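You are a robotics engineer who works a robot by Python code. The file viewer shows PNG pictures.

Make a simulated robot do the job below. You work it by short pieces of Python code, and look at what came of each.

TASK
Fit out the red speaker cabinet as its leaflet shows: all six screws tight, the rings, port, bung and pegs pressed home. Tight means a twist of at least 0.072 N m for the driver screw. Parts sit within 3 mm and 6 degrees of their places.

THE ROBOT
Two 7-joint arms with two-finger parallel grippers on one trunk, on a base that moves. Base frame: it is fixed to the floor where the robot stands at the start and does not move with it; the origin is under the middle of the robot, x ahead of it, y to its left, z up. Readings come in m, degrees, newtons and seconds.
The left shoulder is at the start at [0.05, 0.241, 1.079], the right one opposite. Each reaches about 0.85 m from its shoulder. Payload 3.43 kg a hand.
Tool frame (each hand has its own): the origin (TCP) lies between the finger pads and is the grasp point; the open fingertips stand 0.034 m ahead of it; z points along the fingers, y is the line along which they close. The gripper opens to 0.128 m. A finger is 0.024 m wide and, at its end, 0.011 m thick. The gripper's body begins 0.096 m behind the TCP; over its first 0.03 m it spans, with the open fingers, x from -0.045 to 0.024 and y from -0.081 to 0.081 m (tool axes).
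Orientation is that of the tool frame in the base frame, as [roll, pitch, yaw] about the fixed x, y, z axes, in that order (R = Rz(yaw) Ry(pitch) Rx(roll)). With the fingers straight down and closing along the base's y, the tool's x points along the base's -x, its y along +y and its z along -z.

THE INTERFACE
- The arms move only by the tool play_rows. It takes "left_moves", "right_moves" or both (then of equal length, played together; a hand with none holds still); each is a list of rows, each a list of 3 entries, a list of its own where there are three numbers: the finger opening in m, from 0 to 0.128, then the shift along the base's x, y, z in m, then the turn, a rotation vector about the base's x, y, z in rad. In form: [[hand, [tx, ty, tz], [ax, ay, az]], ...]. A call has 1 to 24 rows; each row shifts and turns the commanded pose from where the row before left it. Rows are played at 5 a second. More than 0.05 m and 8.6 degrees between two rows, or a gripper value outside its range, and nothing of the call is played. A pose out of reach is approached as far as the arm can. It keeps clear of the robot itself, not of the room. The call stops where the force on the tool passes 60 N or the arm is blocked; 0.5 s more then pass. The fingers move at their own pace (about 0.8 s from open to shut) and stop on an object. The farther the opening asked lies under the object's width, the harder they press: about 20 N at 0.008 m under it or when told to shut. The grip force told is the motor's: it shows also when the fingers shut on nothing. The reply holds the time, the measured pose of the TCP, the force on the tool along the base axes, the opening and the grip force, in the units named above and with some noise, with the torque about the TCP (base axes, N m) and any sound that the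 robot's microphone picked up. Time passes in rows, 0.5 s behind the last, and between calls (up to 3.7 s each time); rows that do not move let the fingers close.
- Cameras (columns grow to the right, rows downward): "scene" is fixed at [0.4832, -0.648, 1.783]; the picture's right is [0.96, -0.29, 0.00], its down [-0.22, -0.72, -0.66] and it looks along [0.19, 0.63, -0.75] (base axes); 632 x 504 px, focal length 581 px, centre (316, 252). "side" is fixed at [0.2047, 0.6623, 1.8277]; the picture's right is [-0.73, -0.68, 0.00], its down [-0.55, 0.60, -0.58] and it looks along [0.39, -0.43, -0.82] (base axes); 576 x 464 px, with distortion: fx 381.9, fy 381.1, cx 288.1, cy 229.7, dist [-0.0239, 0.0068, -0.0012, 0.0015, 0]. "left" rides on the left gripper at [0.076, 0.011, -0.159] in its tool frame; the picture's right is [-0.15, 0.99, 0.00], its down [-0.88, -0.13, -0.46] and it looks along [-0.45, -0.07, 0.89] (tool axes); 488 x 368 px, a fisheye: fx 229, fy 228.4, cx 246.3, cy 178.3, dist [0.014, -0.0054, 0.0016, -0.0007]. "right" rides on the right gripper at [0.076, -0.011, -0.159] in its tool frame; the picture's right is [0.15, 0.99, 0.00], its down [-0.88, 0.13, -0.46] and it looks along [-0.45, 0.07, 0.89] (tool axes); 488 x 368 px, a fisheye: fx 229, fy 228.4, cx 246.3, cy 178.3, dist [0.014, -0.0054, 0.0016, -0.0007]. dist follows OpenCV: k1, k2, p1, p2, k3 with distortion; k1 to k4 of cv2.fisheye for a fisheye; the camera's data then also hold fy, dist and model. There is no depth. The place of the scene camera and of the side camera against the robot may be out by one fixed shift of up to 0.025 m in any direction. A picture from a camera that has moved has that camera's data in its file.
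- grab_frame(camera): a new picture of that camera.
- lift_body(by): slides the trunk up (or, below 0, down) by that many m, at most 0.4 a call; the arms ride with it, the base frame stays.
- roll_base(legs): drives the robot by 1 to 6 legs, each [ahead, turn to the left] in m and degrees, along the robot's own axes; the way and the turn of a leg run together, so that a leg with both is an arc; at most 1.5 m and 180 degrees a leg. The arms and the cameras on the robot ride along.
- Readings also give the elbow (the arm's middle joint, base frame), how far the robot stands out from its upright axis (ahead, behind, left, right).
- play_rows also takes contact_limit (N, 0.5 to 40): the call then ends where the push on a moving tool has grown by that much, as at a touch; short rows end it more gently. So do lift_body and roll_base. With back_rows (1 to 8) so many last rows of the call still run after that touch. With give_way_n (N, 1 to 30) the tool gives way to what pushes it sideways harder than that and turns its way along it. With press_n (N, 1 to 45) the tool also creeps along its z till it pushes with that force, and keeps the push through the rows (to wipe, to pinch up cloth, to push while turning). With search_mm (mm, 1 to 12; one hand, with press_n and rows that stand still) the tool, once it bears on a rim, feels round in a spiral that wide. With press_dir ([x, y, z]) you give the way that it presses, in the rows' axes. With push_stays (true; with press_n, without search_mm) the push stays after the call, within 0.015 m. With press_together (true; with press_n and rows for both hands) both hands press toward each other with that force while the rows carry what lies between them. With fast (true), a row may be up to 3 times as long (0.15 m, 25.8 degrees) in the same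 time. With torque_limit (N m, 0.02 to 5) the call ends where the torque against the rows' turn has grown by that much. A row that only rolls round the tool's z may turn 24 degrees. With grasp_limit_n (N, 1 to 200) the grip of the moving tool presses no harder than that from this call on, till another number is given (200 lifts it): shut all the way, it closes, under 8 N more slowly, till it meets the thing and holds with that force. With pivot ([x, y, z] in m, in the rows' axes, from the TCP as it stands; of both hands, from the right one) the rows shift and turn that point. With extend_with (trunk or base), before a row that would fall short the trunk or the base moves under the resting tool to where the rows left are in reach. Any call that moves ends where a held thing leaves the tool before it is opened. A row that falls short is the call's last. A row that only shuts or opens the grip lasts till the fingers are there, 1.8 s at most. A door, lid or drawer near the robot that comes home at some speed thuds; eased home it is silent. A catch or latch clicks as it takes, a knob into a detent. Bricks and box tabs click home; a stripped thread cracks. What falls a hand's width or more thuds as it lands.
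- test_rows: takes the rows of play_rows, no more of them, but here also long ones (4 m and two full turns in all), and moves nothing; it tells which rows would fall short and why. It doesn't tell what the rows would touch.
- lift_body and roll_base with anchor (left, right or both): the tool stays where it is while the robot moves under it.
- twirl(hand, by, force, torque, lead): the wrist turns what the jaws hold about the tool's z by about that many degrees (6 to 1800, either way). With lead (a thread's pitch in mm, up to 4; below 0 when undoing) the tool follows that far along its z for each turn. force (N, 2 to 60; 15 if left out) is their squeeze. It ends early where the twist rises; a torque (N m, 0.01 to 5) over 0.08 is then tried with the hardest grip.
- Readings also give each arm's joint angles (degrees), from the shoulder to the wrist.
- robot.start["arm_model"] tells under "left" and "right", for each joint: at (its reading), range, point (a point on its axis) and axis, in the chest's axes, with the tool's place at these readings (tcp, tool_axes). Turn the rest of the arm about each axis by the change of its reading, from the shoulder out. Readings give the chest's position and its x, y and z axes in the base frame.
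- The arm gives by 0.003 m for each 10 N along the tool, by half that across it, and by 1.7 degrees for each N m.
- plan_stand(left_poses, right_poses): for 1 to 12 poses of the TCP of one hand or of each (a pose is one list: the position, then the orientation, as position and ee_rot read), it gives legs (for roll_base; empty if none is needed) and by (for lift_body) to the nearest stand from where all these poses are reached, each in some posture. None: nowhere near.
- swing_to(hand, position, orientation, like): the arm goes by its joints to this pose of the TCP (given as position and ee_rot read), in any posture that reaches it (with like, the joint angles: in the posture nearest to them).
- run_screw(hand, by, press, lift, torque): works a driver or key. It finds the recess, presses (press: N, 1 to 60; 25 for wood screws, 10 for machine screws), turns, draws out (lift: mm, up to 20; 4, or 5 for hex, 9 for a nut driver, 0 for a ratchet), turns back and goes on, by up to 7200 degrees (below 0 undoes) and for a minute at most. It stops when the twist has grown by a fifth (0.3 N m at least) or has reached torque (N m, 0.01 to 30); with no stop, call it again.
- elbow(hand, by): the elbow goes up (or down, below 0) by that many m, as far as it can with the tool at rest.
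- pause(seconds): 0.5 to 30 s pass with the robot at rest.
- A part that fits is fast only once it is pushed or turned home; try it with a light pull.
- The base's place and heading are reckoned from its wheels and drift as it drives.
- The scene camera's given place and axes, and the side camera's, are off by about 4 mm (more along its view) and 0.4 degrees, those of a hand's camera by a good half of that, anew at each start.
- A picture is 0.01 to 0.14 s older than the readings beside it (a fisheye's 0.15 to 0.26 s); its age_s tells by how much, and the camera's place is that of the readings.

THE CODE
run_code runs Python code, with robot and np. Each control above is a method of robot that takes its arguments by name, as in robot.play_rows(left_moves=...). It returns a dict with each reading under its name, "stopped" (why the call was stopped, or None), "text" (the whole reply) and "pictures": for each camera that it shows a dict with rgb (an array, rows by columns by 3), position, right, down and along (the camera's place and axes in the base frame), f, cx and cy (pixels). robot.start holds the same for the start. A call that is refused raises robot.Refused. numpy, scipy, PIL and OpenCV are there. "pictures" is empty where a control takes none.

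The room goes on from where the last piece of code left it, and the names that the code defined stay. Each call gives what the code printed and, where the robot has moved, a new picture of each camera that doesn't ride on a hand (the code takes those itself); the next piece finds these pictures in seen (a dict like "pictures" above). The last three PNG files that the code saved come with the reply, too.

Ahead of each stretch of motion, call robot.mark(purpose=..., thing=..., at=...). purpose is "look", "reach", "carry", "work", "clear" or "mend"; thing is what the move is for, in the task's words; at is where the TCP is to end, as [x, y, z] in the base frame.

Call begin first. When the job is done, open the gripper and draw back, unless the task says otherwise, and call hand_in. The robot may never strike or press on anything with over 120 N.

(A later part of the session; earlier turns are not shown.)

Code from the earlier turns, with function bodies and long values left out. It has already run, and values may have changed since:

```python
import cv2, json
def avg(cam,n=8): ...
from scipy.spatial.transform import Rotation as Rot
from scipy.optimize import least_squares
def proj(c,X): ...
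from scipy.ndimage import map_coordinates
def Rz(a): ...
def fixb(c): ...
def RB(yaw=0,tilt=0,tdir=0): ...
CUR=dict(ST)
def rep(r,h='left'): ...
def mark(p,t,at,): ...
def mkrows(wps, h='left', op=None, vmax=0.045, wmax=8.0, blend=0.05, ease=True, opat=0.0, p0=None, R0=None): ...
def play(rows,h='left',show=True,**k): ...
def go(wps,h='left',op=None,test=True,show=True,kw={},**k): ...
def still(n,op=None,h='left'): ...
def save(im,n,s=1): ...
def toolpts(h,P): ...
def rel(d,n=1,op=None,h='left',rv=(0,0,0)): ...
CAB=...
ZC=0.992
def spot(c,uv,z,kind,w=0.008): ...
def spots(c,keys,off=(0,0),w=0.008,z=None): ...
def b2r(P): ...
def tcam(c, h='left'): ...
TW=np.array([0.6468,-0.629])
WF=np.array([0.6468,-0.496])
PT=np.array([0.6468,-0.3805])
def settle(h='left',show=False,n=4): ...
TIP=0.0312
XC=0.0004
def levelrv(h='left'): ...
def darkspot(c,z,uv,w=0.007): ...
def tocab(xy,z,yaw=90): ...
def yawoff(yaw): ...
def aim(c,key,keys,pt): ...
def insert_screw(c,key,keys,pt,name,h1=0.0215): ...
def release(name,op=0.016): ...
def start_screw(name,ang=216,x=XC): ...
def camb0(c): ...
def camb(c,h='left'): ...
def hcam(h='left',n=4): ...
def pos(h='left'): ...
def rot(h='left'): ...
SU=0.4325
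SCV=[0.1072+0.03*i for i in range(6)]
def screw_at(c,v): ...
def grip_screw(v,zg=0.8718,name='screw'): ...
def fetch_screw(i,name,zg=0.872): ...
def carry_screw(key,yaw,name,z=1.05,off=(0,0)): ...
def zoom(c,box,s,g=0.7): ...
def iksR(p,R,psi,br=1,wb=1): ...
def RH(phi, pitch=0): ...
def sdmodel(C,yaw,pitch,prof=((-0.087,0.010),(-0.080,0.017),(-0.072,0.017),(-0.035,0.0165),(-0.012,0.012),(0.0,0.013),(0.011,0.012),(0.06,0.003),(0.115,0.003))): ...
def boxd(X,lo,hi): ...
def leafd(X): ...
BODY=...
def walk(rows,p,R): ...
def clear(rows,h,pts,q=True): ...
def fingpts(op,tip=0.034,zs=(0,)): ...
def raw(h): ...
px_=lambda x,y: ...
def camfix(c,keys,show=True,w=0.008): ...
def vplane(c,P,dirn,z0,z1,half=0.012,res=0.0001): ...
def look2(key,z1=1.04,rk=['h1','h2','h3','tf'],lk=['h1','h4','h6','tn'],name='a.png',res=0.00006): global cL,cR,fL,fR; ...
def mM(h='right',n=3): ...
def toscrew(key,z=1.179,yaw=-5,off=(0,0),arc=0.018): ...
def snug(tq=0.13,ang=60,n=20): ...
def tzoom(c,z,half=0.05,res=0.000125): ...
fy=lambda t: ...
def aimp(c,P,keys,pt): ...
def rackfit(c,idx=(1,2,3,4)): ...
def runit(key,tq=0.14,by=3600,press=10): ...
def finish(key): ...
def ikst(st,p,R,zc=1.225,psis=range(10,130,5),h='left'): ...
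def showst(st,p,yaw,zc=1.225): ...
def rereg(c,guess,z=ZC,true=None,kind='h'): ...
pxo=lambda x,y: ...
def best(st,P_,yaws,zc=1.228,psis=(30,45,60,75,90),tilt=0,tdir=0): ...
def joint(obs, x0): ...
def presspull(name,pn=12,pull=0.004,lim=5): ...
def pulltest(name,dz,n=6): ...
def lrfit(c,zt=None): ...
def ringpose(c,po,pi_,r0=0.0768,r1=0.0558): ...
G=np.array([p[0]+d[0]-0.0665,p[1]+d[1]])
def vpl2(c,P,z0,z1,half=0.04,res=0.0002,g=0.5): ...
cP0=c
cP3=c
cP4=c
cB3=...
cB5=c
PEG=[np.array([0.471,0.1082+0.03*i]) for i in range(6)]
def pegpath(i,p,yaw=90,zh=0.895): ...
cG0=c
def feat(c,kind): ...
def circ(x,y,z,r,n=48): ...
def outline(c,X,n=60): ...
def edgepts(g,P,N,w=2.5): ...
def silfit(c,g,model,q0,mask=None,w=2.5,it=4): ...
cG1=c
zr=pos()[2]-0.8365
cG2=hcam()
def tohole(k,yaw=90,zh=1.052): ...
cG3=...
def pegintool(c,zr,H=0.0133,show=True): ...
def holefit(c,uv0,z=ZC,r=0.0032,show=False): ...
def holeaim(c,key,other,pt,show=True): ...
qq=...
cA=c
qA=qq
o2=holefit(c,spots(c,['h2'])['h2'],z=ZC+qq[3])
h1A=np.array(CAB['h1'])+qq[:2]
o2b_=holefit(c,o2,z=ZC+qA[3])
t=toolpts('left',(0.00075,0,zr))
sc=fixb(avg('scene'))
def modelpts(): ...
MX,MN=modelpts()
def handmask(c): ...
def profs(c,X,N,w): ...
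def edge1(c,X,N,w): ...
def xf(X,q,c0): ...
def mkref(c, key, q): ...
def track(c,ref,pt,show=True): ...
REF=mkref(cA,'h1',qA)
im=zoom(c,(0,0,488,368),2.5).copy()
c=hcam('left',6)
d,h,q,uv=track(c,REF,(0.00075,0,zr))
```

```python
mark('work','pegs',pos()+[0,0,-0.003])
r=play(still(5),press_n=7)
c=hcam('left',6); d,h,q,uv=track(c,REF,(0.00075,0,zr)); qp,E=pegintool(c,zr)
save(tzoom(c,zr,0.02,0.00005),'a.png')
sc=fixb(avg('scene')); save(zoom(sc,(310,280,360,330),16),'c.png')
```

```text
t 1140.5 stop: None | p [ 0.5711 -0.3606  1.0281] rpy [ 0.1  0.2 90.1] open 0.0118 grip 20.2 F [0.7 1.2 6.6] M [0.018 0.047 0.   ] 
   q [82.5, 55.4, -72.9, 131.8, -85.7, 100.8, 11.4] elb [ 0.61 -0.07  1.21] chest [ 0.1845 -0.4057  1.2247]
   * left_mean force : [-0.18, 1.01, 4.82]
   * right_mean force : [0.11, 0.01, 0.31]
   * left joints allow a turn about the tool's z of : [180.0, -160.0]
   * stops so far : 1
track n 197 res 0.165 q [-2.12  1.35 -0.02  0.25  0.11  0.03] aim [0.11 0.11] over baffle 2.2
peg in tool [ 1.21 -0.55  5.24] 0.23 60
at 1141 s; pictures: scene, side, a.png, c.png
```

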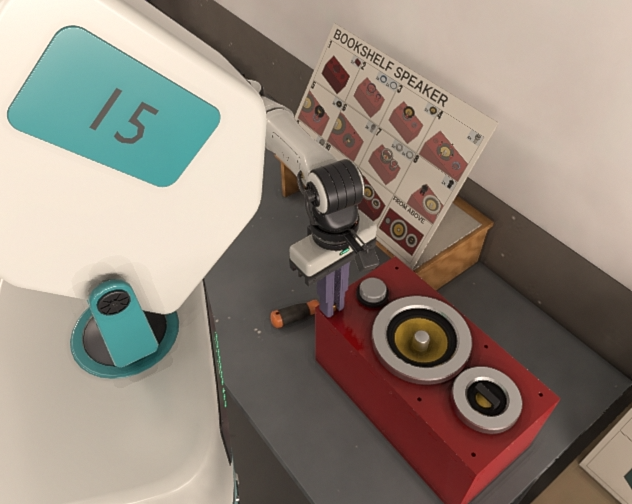

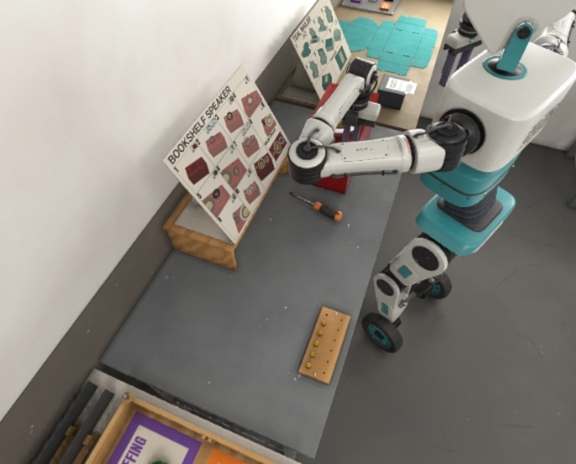

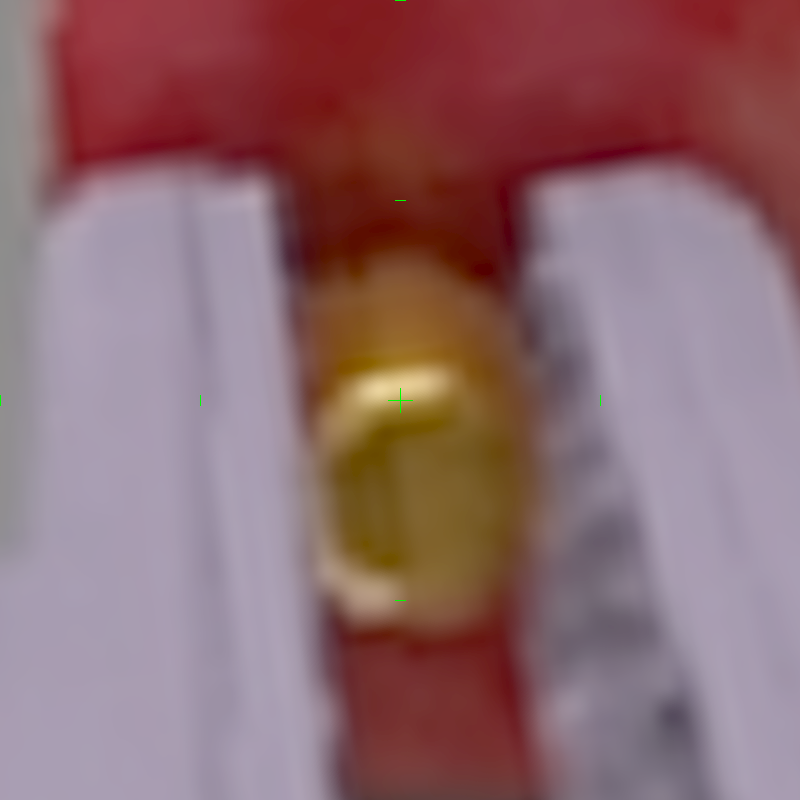

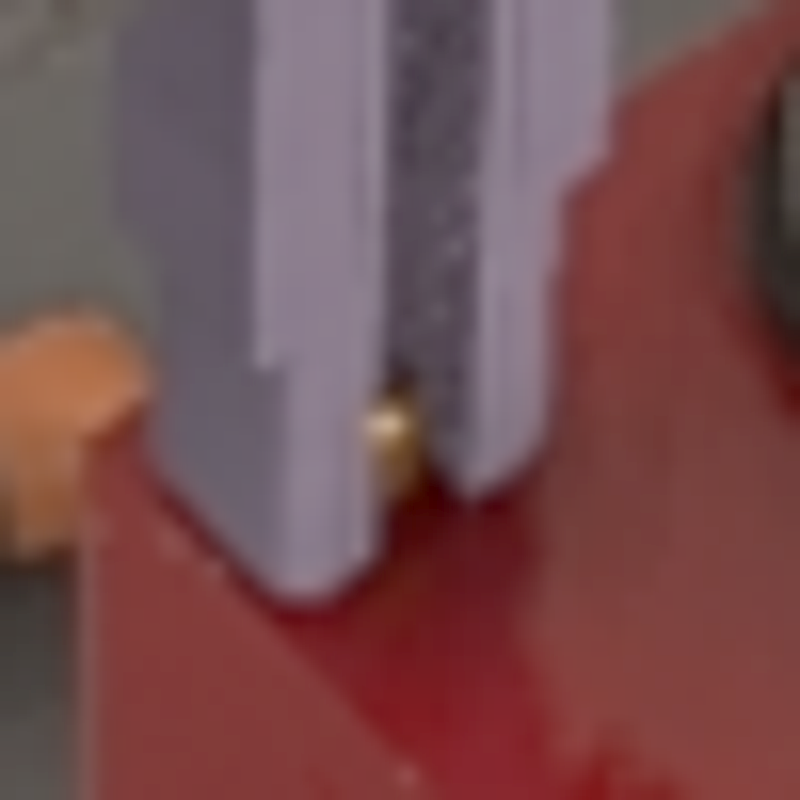

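```python
mark('work','pegs',pos()+[0,0,-0.002])
r=play(still(6),press_n=13)
c=hcam('left',6); d,h,q,uv=track(c,REF,(0.00075,0,zr)); qp,E=pegintool(c,zr)
save(tzoom(c,zr,0.02,0.00005),'a.png')
sc=fixb(avg('scene')); save(zoom(sc,(310,280,360,330),16),'c.png')
```

```text
t 1142.0 stop: None | p [ 0.5715 -0.361   1.0232] rpy [ 0.1  0.3 90. ] open 0.0118 grip 19.9 F [-0.5  0.5  9.4] M [ 0.032 -0.001  0.   ] 
   q [81.9, 55.5, -73.2, 131.9, -86.6, 100.4, 11.2] elb [ 0.61 -0.07  1.2 ] chest [ 0.1843 -0.4057  1.2247]
   * left_mean force : [-0.89, 1.09, 8.66]
   * right_mean force : [-0.21, -0.09, -0.32]
   * left joints allow a turn about the tool's z of : [180.0, -160.0]
   * heard : snap
   * stops so far : 1
track n 197 res 0.172 q [-2.05  0.71 -0.02 -0.9  -0.07 -0.07] aim [-0.15 -0.1 ] over baffle -1.6
peg in tool [ 0.61 -0.6   5.02] 0.16 60
at 1142 s; pictures: scene, side, a.png, c.png
```

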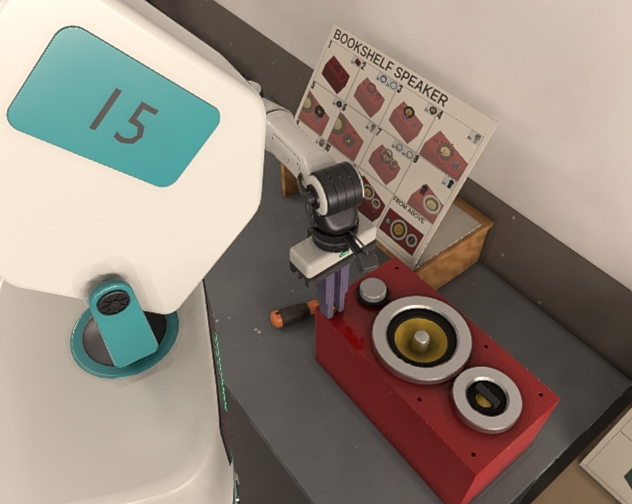

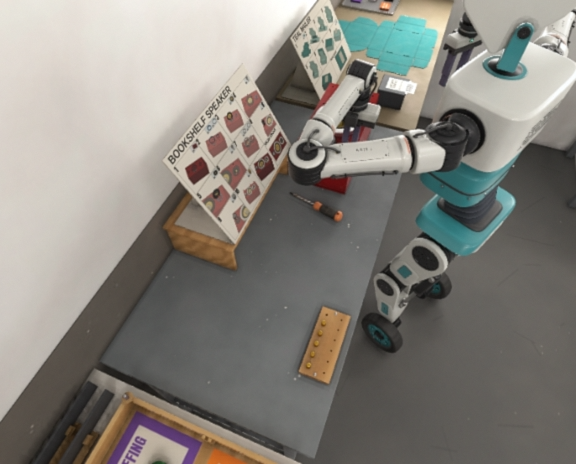

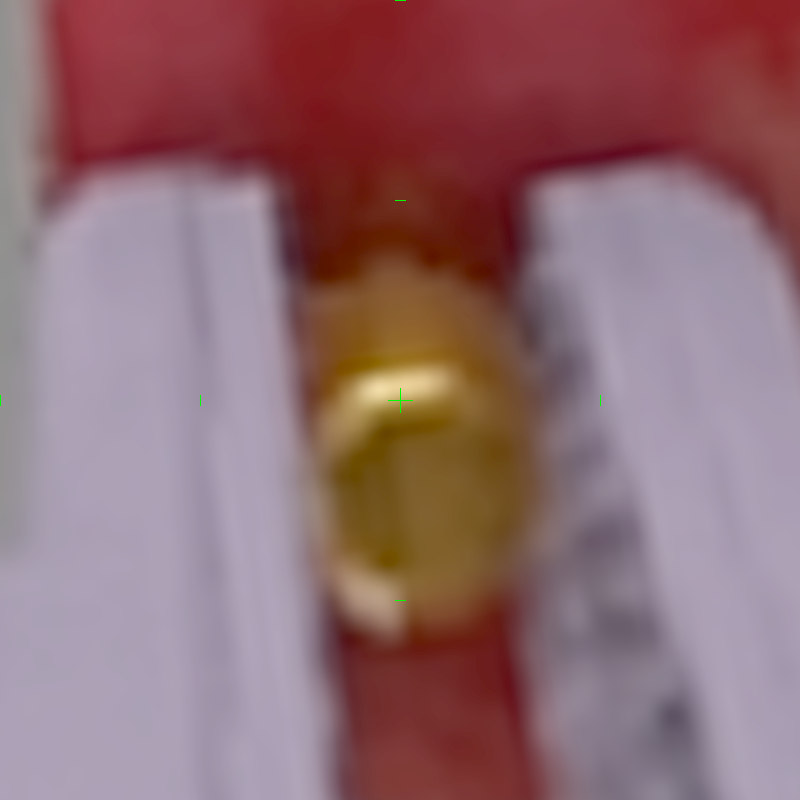

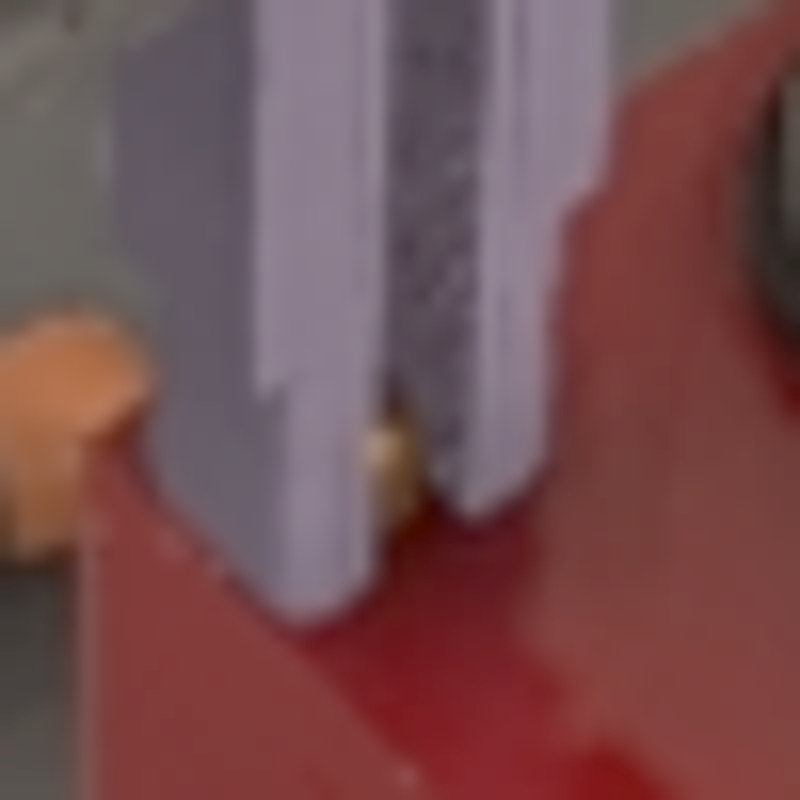

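```python
Fz=CUR['left_ft_force'][2]
r=pulltest('pegs',0.00045*Fz+0.0012,4)
c=hcam('left',6); d,h,q,uv=track(c,REF,(0.00075,0,zr))
```

```text
t 1143.7 stop: None | p [ 0.573  -0.3614  1.0244] rpy [ 0.3  0.3 90. ] open 0.0118 grip 19.7 F [-0.2 -0.7 -6.2] M [-0.016 -0.015  0.   ] 
   q [81.9, 55.5, -73.1, 131.9, -86.4, 100.4, 11.3] elb [ 0.61 -0.07  1.2 ] chest [ 0.1853 -0.4058  1.2246]
   * left_mean force : [-0.51, -0.92, -6.01]
   * right_mean force : [-0.14, 0.09, 0.05]
   * left joints allow a turn about the tool's z of : [180.0, -160.0]
   * stops so far : 1
pull F [-0.51, -0.92, -6.01]
track n 198 res 0.15 q [-0.68  0.22  0.03  1.19  0.01 -0.02] aim [-0.18 -0.14] over baffle -2.5
at 1144 s; pictures: scene, side
```

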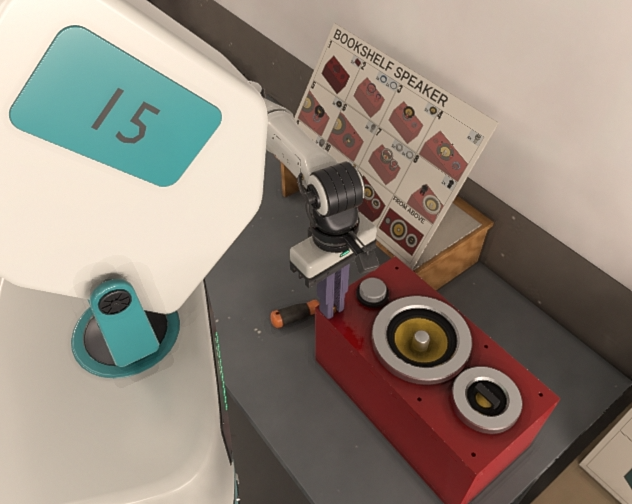

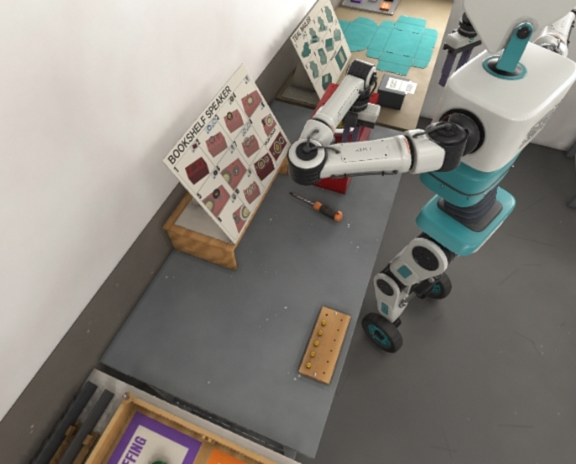

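```python
def letgo(op=0.020):
    F=min(CUR['left_ft_force'][2],0); mark('clear','pegs',pos()+[0,0,0.02])
    return play(rel((0,0,0.00025*F),1,op=op)+rel((0,0,0.0015),1,op=op)+rel((0,0,0.006),1,op=op),show=False)
def pegpath2(i,zh=0.892):
    p=pos(); w=[((p[0],p[1],1.056),None)]
    if p[1]<-0.45: w+=[((0.5*(p[0]+0.61),-0.42,1.07),RB(90))]
    w+=[((0.60,-0.26,1.06),RB(90)),((0.52,PEG[i][1]-0.03,0.95),RB(90)),((*PEG[i],0.915),RB(90)),((*PEG[i],zh),RB(90))]
    return w
def pegsee(c,i):
    idx=tuple(range(max(0,i-3),min(6,i+2))); rf=rackfit(c,idx); zk=0.8365+rf[2]
    q,e,E=silfit(c,feat(c,'rack'),lambda q:np.vstack([circ(q[0],q[1],zk,q[2]),circ(q[0],q[1],zk+0.0123,q[2])]),[*PEG[i],0.006])
    print('rack',np.round(rf*1000,2),'peg',np.round(q*1000,2),round(e,2),len(E),'vs holes',np.round((q[:2]-[SU+rf[0],SCV[i]+rf[1]])*1000,2)); return q[:2],zk
PEG=[np.array([0.472,0.1082+0.03*i]) for i in range(6)]
letgo()
wps=pegpath2(1); mark('reach','pegs',wps[-1][0])
r=go(wps,op=0.024)
c=settle(); cH0=c
P,zk=pegsee(c,1)
save(zoom(c,(170,70,330,220),6),'a.png')
sc=fixb(avg('scene')); save(zoom(sc,(310,280,360,330),16),'c.png')
```

```text
t 1148.2 stop: None | p [0.4712 0.1374 0.8918] rpy [ 0.1 -0.3 90. ] open 0.0239 grip 0.0 F [-0.3  0.   0. ] M [-0.026 -0.012  0.   ] 
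   q [77.0, 142.1, -108.7, 109.8, -89.3, 61.6, -99.1] elb [0.21 0.07 1.27] chest [ 0.1848 -0.4058  1.2245]
   * left joints allow a turn about the tool's z of : [70.0, -270.0]
   * stops so far : 1
rack [-1.93 -0.8   0.46] peg [471.64 136.96   5.6 ] 0.19 60 vs holes [41.07  0.57]
at 1149 s; pictures: scene, side, a.png, c.png
```

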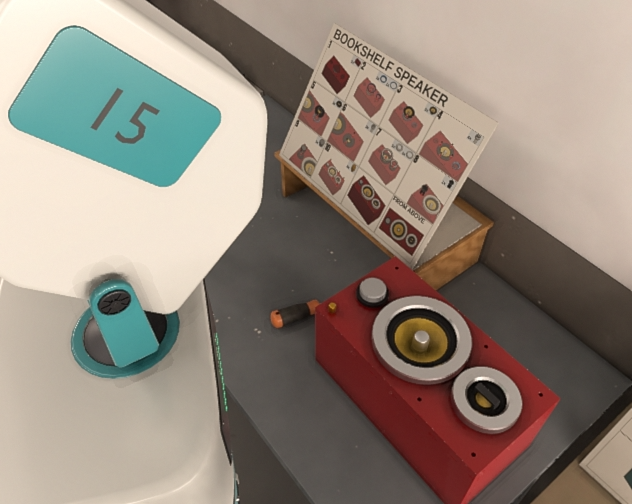

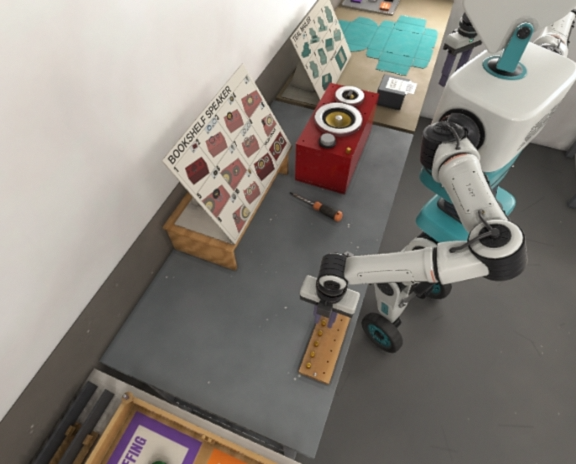

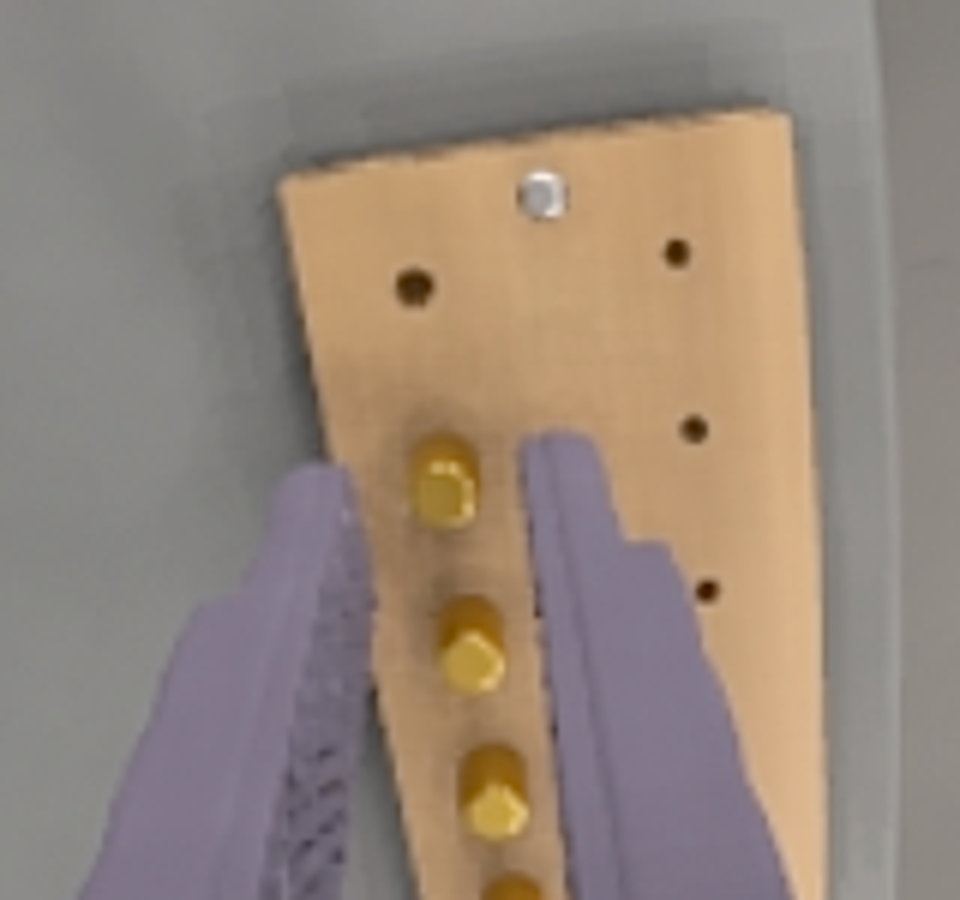

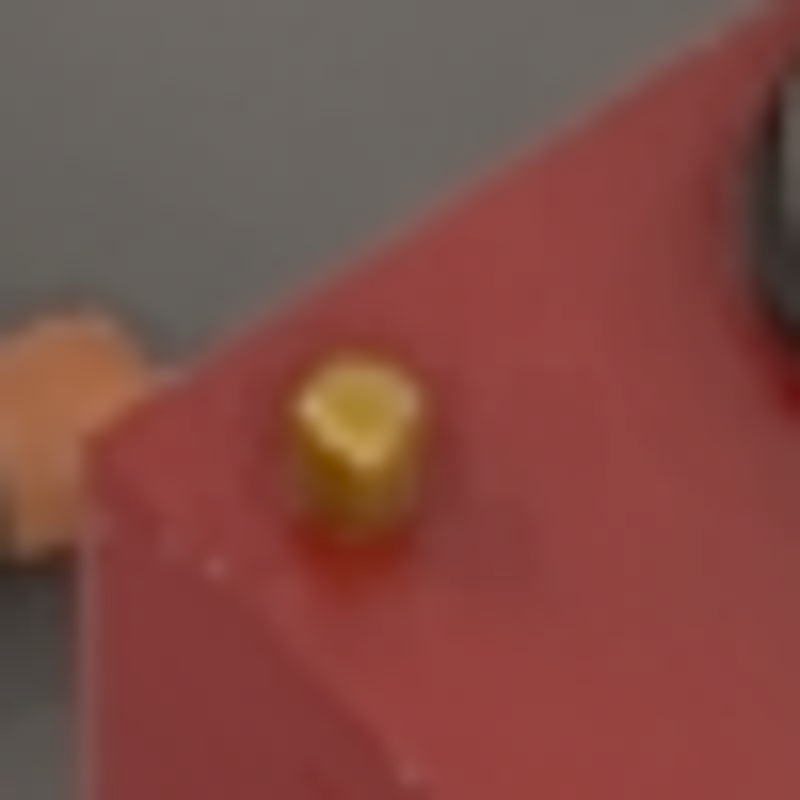

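```python
def peggrip(i,P,zk,up=0.0045):
    T=np.r_[P+[0,XC],zk+TIP+up]; mark('reach','pegs',T)
    r=go([(T+[0,0,0.008],RB(90)),(T,RB(90))],op=0.018,vmax=0.008,blend=0.003,kw=dict(contact_limit=3),show=False)
    if r is None or r['stopped']: print('stopped'); return None
    c=hcam(); rf=rackfit(c,tuple(range(max(0,i-3),min(6,i+2)))); zr=pos()[2]-0.8365-rf[2]
    q,e,E=silfit(tcam(c),feat(c,'rack'),lambda q:np.vstack([circ(q[0],q[1],zr,q[2]),circ(q[0],q[1],zr-0.0123,q[2])]),[0,0,0.006]); print('zr',round(zr*1000,1),'in tool',np.round(q*1000,2),round(e,2))
    if np.hypot(q[0],q[1])>0.0028: print('off'); return None
    dd=rot().apply([q[0]-XC,q[1],0]); dd[2]=0
    r=play(rel(dd,1,op=0.015)+still(3,op=0.002))
    c=hcam(); rf=rackfit(c,tuple(range(max(0,i-3),min(6,i+2)))); zr2=pos()[2]-0.8365-rf[2]; print('zr',round(zr2*1000,1))
    G['grip%d'%i]=c
    return (zr+zr2)/2
def pegcarry(wps):
    mark('carry','pegs',wps[-1][0])
    r=play(rel((0,0,0.004),1)+rel((0,0,0.010),2),contact_limit=6,show=False)
    if r['stopped']: rep(r); return None
    return go(wps)
G={}
zr=peggrip(1,P,zk)
if zr and CUR['left_opening']>0.008:
    p=pos(); H=np.array(CAB['h2'])+[-0.001,0.0008]
    wps=[((p[0],p[1],0.925),RB(90)),((0.53,p[1]-0.06,0.965),RB(90)),((0.66,-0.25,1.075),RB(90)),((*H,1.072),RB(90)),((*H,ZC+zr+0.029),RB(90))]
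    rows=mkrows(wps)
    print('leaf',min(min(leafd(pp+R.apply(BODY)).min(),leafd(pp+R.apply([0,-0.02,0.031])).min()) for pp,R in walk(rows,pos(),rot())))
    r=pegcarry(wps)
    c=settle(); cH1=c
    save(zoom(c,(0,0,488,368),2),'b.png'); save(np.hstack([tzoom(G['grip1'],zr,0.02,0.00006),tzoom(c,zr,0.02,0.00006)]),'a.png')
```

```text
zr 38.4 in tool [-0.33  1.08  6.22] 0.21
t 1150.9 stop: None | p [0.4718 0.139  0.8722] rpy [ 0.   0.4 90. ] open 0.0119 grip 20.1 F [-0.3 -0.2 -0.2] M [-0.006  0.013  0.   ] 
   q [75.1, 139.2, -112.5, 107.5, -87.6, 56.0, -99.7] elb [0.23 0.08 1.28] chest [ 0.1852 -0.4055  1.2254]
   * left_mean force : [0.13, -0.04, 0.28]
   * right_mean force : [0.26, 0.62, -0.09]
   * left joints allow a turn about the tool's z of : [70.0, -270.0]
   * stops so far : 1
zr 37.1
leaf 0.051691717791184595
t 1155.4 stop: None | p [ 0.7193 -0.3637  1.0608] rpy [-0.1 -0.4 90.1] open 0.0119 grip 19.5 F [ 0.2  0.2 -0.3] M [-0.006  0.013  0.01 ] 
   q [88.7, 51.1, -75.4, 100.2, -88.6, 103.9, -15.7] elb [ 0.62 -0.09  1.23] chest [ 0.1848 -0.4051  1.2251]
   * left joints allow a turn about the tool's z of : [150.0, -180.0]
   * stops so far : 1
at 1156 s; pictures: scene, side, b.png, a.png
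```

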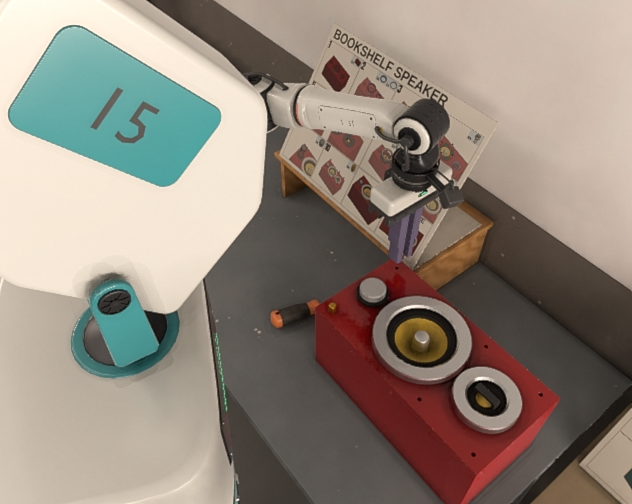

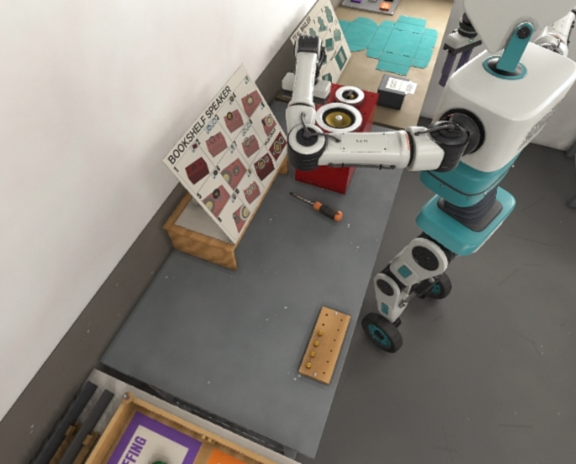

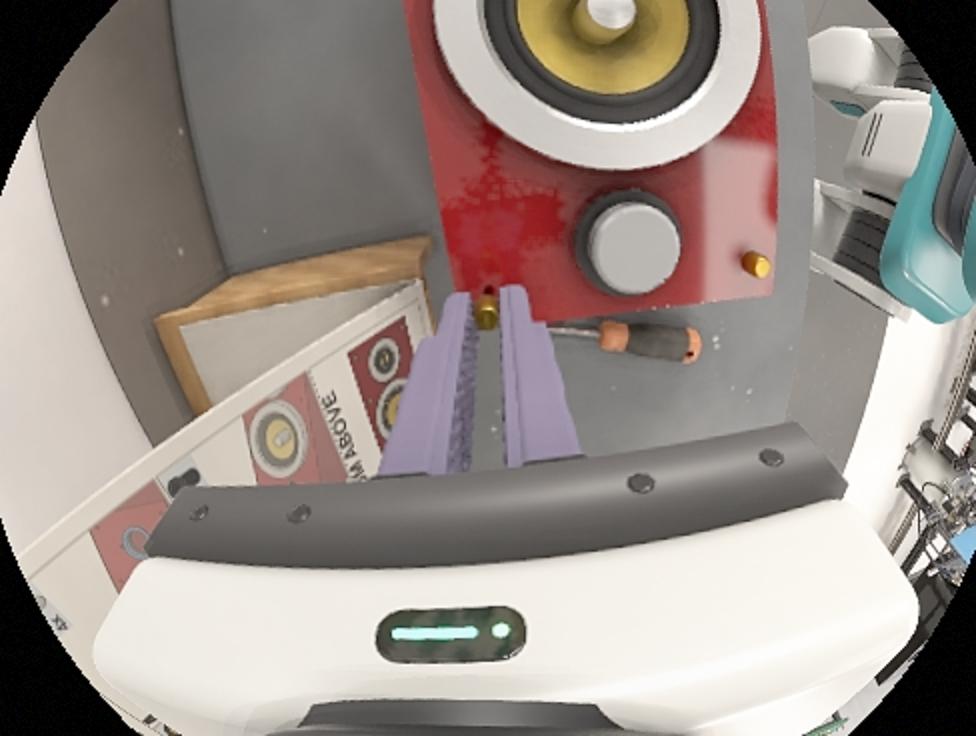

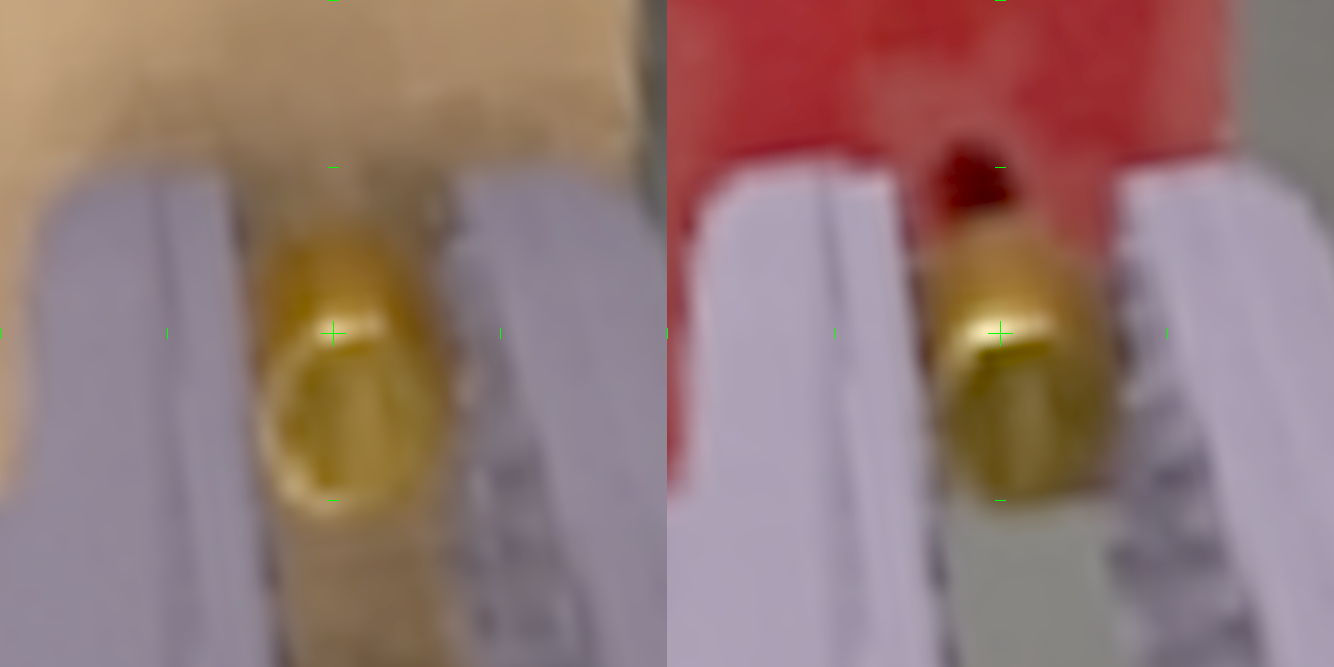

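```python
save(np.hstack([zoom(cG2,(190,70,330,200),5),zoom(G['grip1'],(190,70,330,200),5)]),'a.png')
def rackedges(c,zk=0.8365):
    out={}
    g0=c['rgb'].astype(np.float32); cc=dict(c); rb=np.clip((g0[...,0]-g0[...,2])*2+60,0,255); cc['rgb']=c['rgb']
    for nm,X,N in (('far',np.array([(0.488,v,zk) for v in np.arange(0.088,0.28,0.0015)]),(1,0,0)),('near',np.array([(0.414,v,zk) for v in np.arange(0.088,0.28,0.0015)]),(-1,0,0)),('end',np.array([(u,0.083,zk) for u in np.arange(0.42,0.484,0.0015)]),(0,-1,0))):
        E,pk,ok=edge1(c,X,np.tile(np.array(N,float),(len(X),1)),0.005); ok&=pk<0; out[nm]=E[ok]
    return out
for nm,cc in (('P0',cP0),('G0',cG0),('G1',cG1),('G2',cG2),('H0',cH0),('grip1',G['grip1'])):
    o=rackedges(cc); print(nm,np.round(cc['position'],4),{k:(len(E),np.round(np.median(E[:,0 if k!='end' else 1])*1000,2),np.round(np.std(E[:,0 if k!='end' else 1])*1000,2)) for k,E in o.items() if len(E)})
    print('   holes',[np.round(spot(cc,(SU,SCV[i]),0.8365,'h',0.008)*1000,2) for i in range(3)], np.round(spot(cc,(0.472,SCV[0]),0.8365,'h',0.008)*1000,2))
```

```text
P0 [0.6816 0.065  1.1064] {'far': (127, np.float64(490.3), np.float64(0.24)), 'near': (101, np.float64(410.51), np.float64(0.32))}
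   holes [array([429.77, 108.61]), array([430.01, 138.46]), array([430.  , 168.39])] [473.87 107.99]
G0 [0.4592 0.0317 1.0482] {'far': (28, np.float64(490.21), np.float64(0.23)), 'near': (30, np.float64(410.24), np.float64(0.14)), 'end': (35, np.float64(83.93), np.float64(1.13))}
   holes [array([430.13, 107.2 ]), array([431.92, 137.75]), array([432.88, 173.47])] [476.35 105.82]
G1 [0.4592 0.0343 1.0322] {'far': (10, np.float64(491.66), np.float64(0.16)), 'near': (68, np.float64(411.32), np.float64(0.26)), 'end': (37, np.float64(84.13), np.float64(0.18))}
   holes [array([431.33, 107.75]), array([431.38, 137.77]), array([433.13, 168.58])] [465.59 107.25]
G2 [0.4593 0.0325 1.0289] {'far': (2, np.float64(490.44), np.float64(0.15)), 'near': (66, np.float64(410.64), np.float64(0.24)), 'end': (35, np.float64(83.04), np.float64(1.68))}
   holes [array([430.62, 106.31]), array([430.64, 136.25]), array([430.72, 166.13])] [477.82 102.4 ]
H0 [0.458  0.0616 1.0507] {'far': (46, np.float64(489.79), np.float64(0.19)), 'near': (36, np.float64(410.17), np.float64(0.13)), 'end': (43, np.float64(85.59), np.float64(0.54))}
   holes [array([429.97, 106.56]), array([429.88, 136.45]), array([431.86, 166.62])] [471.71 106.48]
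grip1 [0.4582 0.0655 1.0317] {'far': (25, np.float64(489.61), np.float64(0.16)), 'near': (14, np.float64(410.06), np.float64(0.07)), 'end': (39, np.float64(85.93), np.float64(0.38))}
   holes [array([429.83, 106.98]), array([429.79, 136.63]), array([429.85, 166.55])] [471.62 107.03]
at 1156 s; pictures: a.png
```

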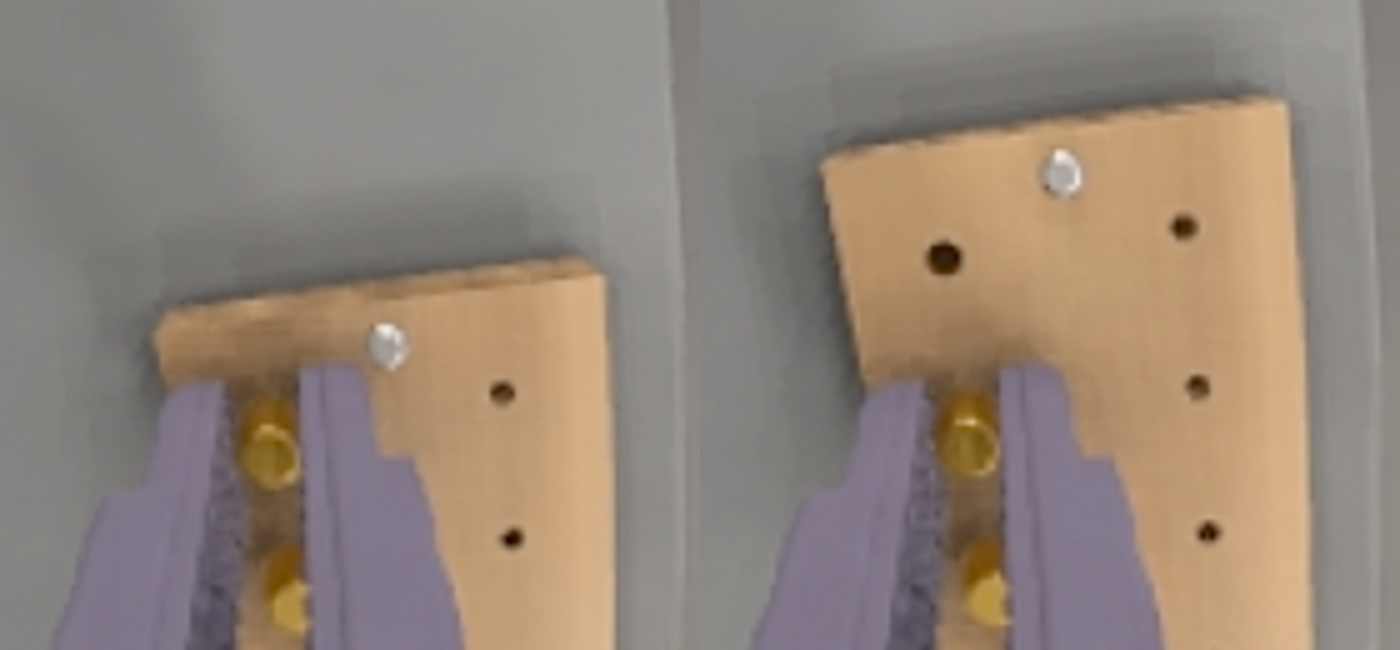

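```python
def cam2tool(c,X):
    Mw=np.c_[c['right'],c['down'],c['along']]; t=tcam(c); Mt=np.c_[t['right'],t['down'],t['along']]
    return Mt@(Mw.T@(np.array(X)-c['position']))+t['position']
def pegaxis(c,i,show=True):
    idx=[k for k in range(max(0,i-3),min(6,i+3))]; o=[];T=[]
    for k in idx:
        s=spot(c,(0.4305,SCV[k]),0.8365,'h',0.008); uv=proj(c,[*s,0.8365])[0]
        if handmask(c)[int(uv[1]),int(uv[0])]==0 or k<=i+1: o.append(uv); T.append((0,0.03*k))
    for k in range(max(0,i-3),i):
        s=spot(c,(0.472,SCV[k]),0.8365,'h',0.008); o.append(proj(c,[*s,0.8365])[0]); T.append((0.042,0.03*k))
    o=np.array(o); T=np.array(T); W=lambda T,q:np.c_[T@Rz(q[2])[:2,:2].T+q[:2],np.full(len(T),q[3])]
    s=least_squares(lambda q:(proj(c,W(T,q))-o).ravel(),[0.43,0.107,0,0.8365],loss='soft_l1',f_scale=0.15,x_scale=[1e-3,1e-3,1e-2,1e-3])
    a=cam2tool(c,W(np.array([[0.042,0.03*i]]),s.x)[0])
    if show: print('peg axis at rack top, tool',np.round(a*1000,2),'n',len(T),'res',np.round(np.abs(s.fun).max(),2))
    return a
a0=pegaxis(cG2,0); a1=pegaxis(G['grip1'],1)
pegintool(cG2,a0[2]); pegintool(G['grip1'],a1[2]); pegintool(cG3,a0[2]); pegintool(cH1,a1[2])
# baffle depth and yaw from the straight edges calibrated at the first hole
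def straight(ref,key):
    k=np.abs(ref['E'][:,2]-ZC)<0.002; c0=np.r_[CAB[key],ZC]
    return dict(E=ref['E'][k],N=ref['N'][k],pk=ref['pk'][k],q=np.zeros(6),key=key)
RS=straight(REF,'h2'); print(len(RS['E']))
for nm,e in (('u0',(RS['N'][:,0]<-.5)),('u1',RS['N'][:,0]>.5),('v0',RS['N'][:,1]>.5)):
    print(nm,e.sum(),np.round(np.median(RS['E'][e],0),5))
c=hcam('left',6); d,h,q,uv=track(c,RS,(a1[0],0,a1[2]))
hh=holefit(c,spots(c,['h2'])['h2'],z=ZC+q[3],show=True); print('hole aim',np.round((hh-toolpts('left',(a1[0],0,a1[2]))[:2])*1000,2))
R2=dict(REF,key='h2',q=np.zeros(6)); track(c,R2,(a1[0],0,a1[2]))
im=zoom(c,(200,60,440,200),5).copy()
for p in uv: cv2.circle(im,tuple(((p+.5-[200,60])*5).astype(int)),1,(0,255,0),-1)
cv2.circle(im,tuple(((proj(c,[*hh,ZC+q[3]])[0]+.5-[200,60])*5).astype(int)),1,(0,255,255),-1)
save(im,'a.png')
```

```text
peg axis at rack top, tool [ 1.42  0.44 34.26] n 3 res 0.02
peg axis at rack top, tool [ 1.49  0.12 36.82] n 5 res 0.12
peg in tool [ 0.53 -0.5   5.36] 0.13 60
peg in tool [ 0.99 -0.46  5.44] 0.13 60
peg in tool [ 0.59 -0.54  5.2 ] 0.14 60
peg in tool [ 1.03 -0.52  5.23] 0.17 60
72
u0 33 [ 0.5556 -0.438   0.992 ]
u1 23 [ 0.7377 -0.394   0.992 ]
v0 16 [ 0.6625 -0.3412  0.992 ]
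track n 34 res 0.1 q [-1.17  4.89  0.25  1.76 -0.01 -0.  ] aim [-0.28  6.88] over baffle 30.1
hole [ 719.86 -362.28    2.55] 27
hole aim [0.45 2.41]
track n 153 res 0.301 q [-0.95  0.28 -0.42  2.22  0.95 -0.04] aim [-0.06  2.27] over baffle 29.6
at 1156 s; pictures: a.png
```

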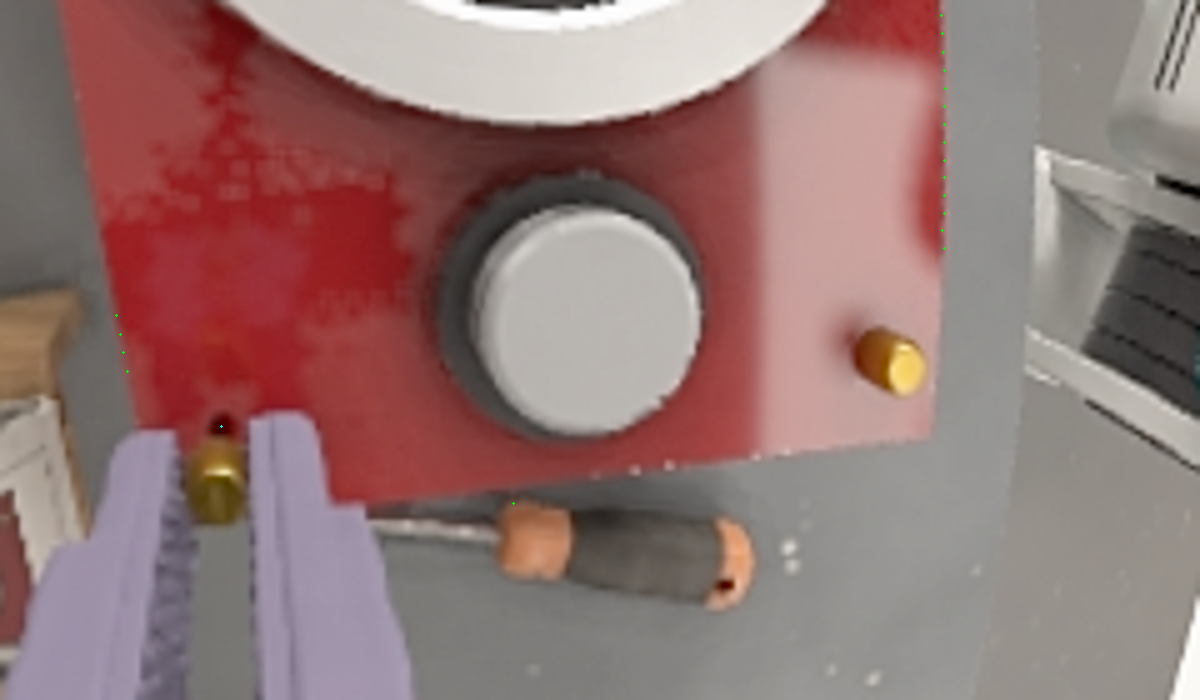

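```python
def rededge(c,X,N,w=0.004):
    ss=np.arange(-w,w+1e-6,0.0001); P=X[:,None]+ss[None,:,None]*N[:,None]; uv=proj(c,P.reshape(-1,3)).reshape(len(X),len(ss),2)
    ok=np.isfinite(uv).all((1,2))&(uv[...,0].min(1)>2)&(uv[...,0].max(1)<485)&(uv[...,1].min(1)>2)&(uv[...,1].max(1)<365); uv=np.nan_to_num(uv)
    im=c['rgb'].astype(np.float32); S=lambda g,o=1:map_coordinates(g,[uv[...,1],uv[...,0]],order=o,mode='nearest')
    R_,G_,B_=S(im[...,0]),S(im[...,1]),S(im[...,2]); ok&=S(handmask(c),0).max(1)==0
    val=R_-G_; a=val[:,:12].mean(1); b=val[:,-12:].mean(1)
    ok&=(a>45)&(np.abs(b)<14)&(np.abs((G_-B_)[:,-12:].mean(1))<16)&(np.abs((G_-B_)[:,:12].mean(1))<16)
    s=-w+(np.clip((val-b[:,None])/(a-b+1e-6)[:,None],0.25,0.75)-0.25).sum(1)*2*0.0001
    return X+s[:,None]*N,ok
EDG={'u0':0.5560,'u1':0.7376,'v0':-0.3415,'v1':-0.6945}
def edgesamples(c):
    cp=c['position']; X=[];N=[];K=[]
    for v in np.arange(-0.688,-0.348,0.002):
        if cp[0]>EDG['u0']-0.003: X.append((EDG['u0'],v,ZC)); N.append((-1,0,0)); K.append('u0')
        if cp[0]<EDG['u1']+0.003: X.append((EDG['u1'],v,ZC)); N.append((1,0,0)); K.append('u1')
    for u in np.arange(0.563,0.732,0.002):
        if cp[1]<EDG['v0']: X.append((u,EDG['v0'],ZC)); N.append((0,1,0)); K.append('v0')
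        if cp[1]>EDG['v1']: X.append((u,EDG['v1'],ZC)); N.append((0,-1,0)); K.append('v1')
    return np.array(X),np.array(N,float),np.array(K)
def edgecal(c,keys):
    d,h,q=holeaim(c,keys[0],keys[1:],(0,0,0),show=False); c0=np.r_[CAB[keys[0]],ZC]; q6=np.r_[q,0,0]
    X,N,K=edgesamples(c); E,ok=rededge(c,xf(X,q6,c0),N); E=Rot.from_rotvec([0,0,q[2]]).inv().apply(E-c0-[q[0],q[1],q[3]])+c0
    out={}
    for k in EDG:
        m=ok&(K==k); j=0 if k[0]=='u' else 1
        if m.sum()>4:
            pf=np.polyfit(E[m,1-j]-(-0.3627 if j==0 else 0.6468),E[m,j],1); out[k]=(int(m.sum()),round(np.median(E[m,j])*1000,2),'at row',round(pf[1]*1000,2),'slope',round(pf[0]*1000,1))
    print(out)
for cc in (cA,cP3,cP4,cB3,cB5): edgecal(cc,['h1','h2'])
```

```text
q [-2.46  0.77  0.06  1.39] aim [-148.55    1.5 ] over baffle 67.3
{'u0': (65, np.float64(555.44), 'at row', np.float64(555.69), 'slope', np.float64(3.7)), 'u1': (57, np.float64(738.02), 'at row', np.float64(737.9), 'slope', np.float64(-1.6)), 'v0': (45, np.float64(-340.9), 'at row', np.float64(-340.8), 'slope', np.float64(-2.1))}
q [-0.87  1.79 -0.11  0.86] aim [-146.95    2.52] over baffle 67.8
{'u0': (90, np.float64(555.64), 'at row', np.float64(555.66), 'slope', np.float64(0.4)), 'u1': (85, np.float64(738.07), 'at row', np.float64(738.0), 'slope', np.float64(-0.6)), 'v0': (5, np.float64(-341.07), 'at row', np.float64(-339.13), 'slope', np.float64(24.2))}
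q [-1.15 -0.8  -0.04  1.16] aim [-147.23   -0.07] over baffle 67.5
{'u0': (89, np.float64(555.46), 'at row', np.float64(555.66), 'slope', np.float64(2.7)), 'u1': (81, np.float64(738.21), 'at row', np.float64(738.07), 'slope', np.float64(-1.2))}
q [-1.51 -0.27  0.12  0.83] aim [-147.6     0.47] over baffle 67.9
{'u0': (84, np.float64(555.39), 'at row', np.float64(555.59), 'slope', np.float64(3.2)), 'u1': (74, np.float64(737.91), 'at row', np.float64(738.15), 'slope', np.float64(1.9)), 'v0': (12, np.float64(-340.76), 'at row', np.float64(-340.52), 'slope', np.float64(3.4))}
q [-1.56  0.09 -0.06 -0.82] aim [-147.64    0.82] over baffle 69.5
{'u0': (80, np.float64(555.44), 'at row', np.float64(555.52), 'slope', np.float64(1.4)), 'u1': (69, np.float64(738.66), 'at row', np.float64(738.18), 'slope', np.float64(-4.0)), 'v0': (28, np.float64(-340.99), 'at row', np.float64(-340.97), 'slope', np.float64(0.5))}
at 1156 s; pictures: none, as the robot has not moved
```

```python
EDG.update(u0=0.55562,u1=0.73805,v0=-0.3409,v1=-0.6945)
def edgeaim(c,key,pt,q0=None,show=True,holes=()):
    c0=np.r_[CAB[key],ZC]; q=np.zeros(4) if q0 is None else np.array(q0[:4],float); cp=np.array(c['position']); X,N,K=edgesamples(c)
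    wt=1/(1+np.linalg.norm(X-c0,axis=1)/0.12)
    for it in range(3):
        E,ok=rededge(c,xf(X,np.r_[q,0,0],c0),N,w=0.005 if it==0 else 0.004); ray=E[ok]-cp
        HO=[]
        for k in holes:
            g=xf(np.r_[CAB[k],ZC][None],np.r_[q,0,0],c0)[0]; hh=holefit(c,spot(c,g[:2],g[2],'h',0.007),z=g[2]); HO.append((np.r_[CAB[k],ZC],np.r_[hh,g[2]]-cp))
        def f(x):
            Y=xf(X[ok],np.r_[x,0,0],c0); Hh=cp+ray*((Y[:,2]-cp[2])/ray[:,2])[:,None]; r=((Hh-Y)*N[ok]).sum(1)/0.0002*wt[ok]
            for Xh,rh in HO:
                Y=xf(Xh[None],np.r_[x,0,0],c0)[0]; r=np.r_[r,np.tile((cp+rh*(Y[2]-cp[2])/rh[2]-Y)[:2]/0.0002,8)]
            return np.r_[r,x[1]/0.01]
        s=least_squares(f,q,loss='soft_l1',x_scale=[1e-3,1e-3,1e-2,1e-3]); q=s.x
    t=toolpts('left',pt); Hh=c0+[q[0],q[1],q[3]]; h=t[2]-Hh[2]; d=Hh[:2]-t[:2]
    if show: print('edges',{k:int((ok&(K==k)).sum()) for k in EDG},'res',round(np.median(np.abs(s.fun))*.2,2),'q',np.round(q*[1000,1000,57.3,1000],2),'aim',np.round(d*1000,2),'over baffle',round(h*1000,1))
    return d,h,q
pt=(0.00115,0,a1[2])
d,h,q=edgeaim(c,'h2',pt); hh=holefit(c,spots(c,['h2'])['h2'],z=ZC+q[3],show=True); print('hole aim',np.round((hh-toolpts('left',pt)[:2])*1000,2))
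g=feat(c,'cab'); qq,e,E=silfit(c,g,lambda x:np.vstack([circ(x[0],x[1],ZC+q[3],x[2]),circ(x[0],x[1],ZC+q[3]+x[3],x[2])]),[*CAB['h1'],0.006,0.012]); 
print('peg1',np.round(qq*1000,2),'hole there',np.round(xf(np.r_[CAB['h1'],ZC][None],np.r_[q,0,0],np.r_[CAB['h2'],ZC])[0]*1000,2))
```

```text
edges {'u0': 73, 'u1': 70, 'v0': 52, 'v1': 0} res 0.03 q [-0.85  0.79  0.09  2.24] aim [0.05 2.44] over baffle 29.6
hole [ 719.83 -362.45    2.55] 27
hole aim [0.42 1.91]
peg1 [ 571.81 -362.4     5.81   11.7 ] hole there [ 572.45 -362.13  994.24]
at 1156 s; pictures: none, as the robot has not moved
```

```python
def pegnear(key,pt,d,h,h1=0.0105,holes=()):
    rv=levelrv(); sh=np.cross(np.radians(rv),rot().apply(pt))
    dd=np.r_[d-sh[:2],h1-h]; mark('carry','pegs',pos()+np.r_[d,-h])
    r=play(rel(dd*[.6,.6,.45],1,rv=rv*.6)+rel(dd*[.4,.4,.35],1,rv=rv*.4)+rel(dd*[0,0,.2],2),contact_limit=3)
    c=settle(n=6); return edgeaim(c,key,pt,holes=holes)+(c,)
d,h,q,c=pegnear('h2',pt,np.array([0.00012,0.0023]),h)
save(tzoom(c,pt[2],0.02,0.00005),'a.png')
```

```text
t 1157.3 stop: None | p [ 0.72   -0.3605  1.0399] rpy [-0.   0.4 90. ] open 0.0119 grip 19.3 F [ 0.4 -0.5 -0.7] M [ 0.015 -0.016  0.01 ] 
   q [86.6, 52.7, -76.9, 101.6, -89.9, 100.3, -16.3] elb [ 0.61 -0.08  1.22] chest [ 0.1851 -0.405   1.2274]
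   * left joints allow a turn about the tool's z of : [150.0, -180.0]
   * stops so far : 1
edges {'u0': 69, 'u1': 67, 'v0': 46, 'v1': 0} res 0.03 q [-0.35  0.63  0.03  1.24] aim [-0.02  0.08] over baffle 10.1
at 1158 s; pictures: scene, side, a.png
```

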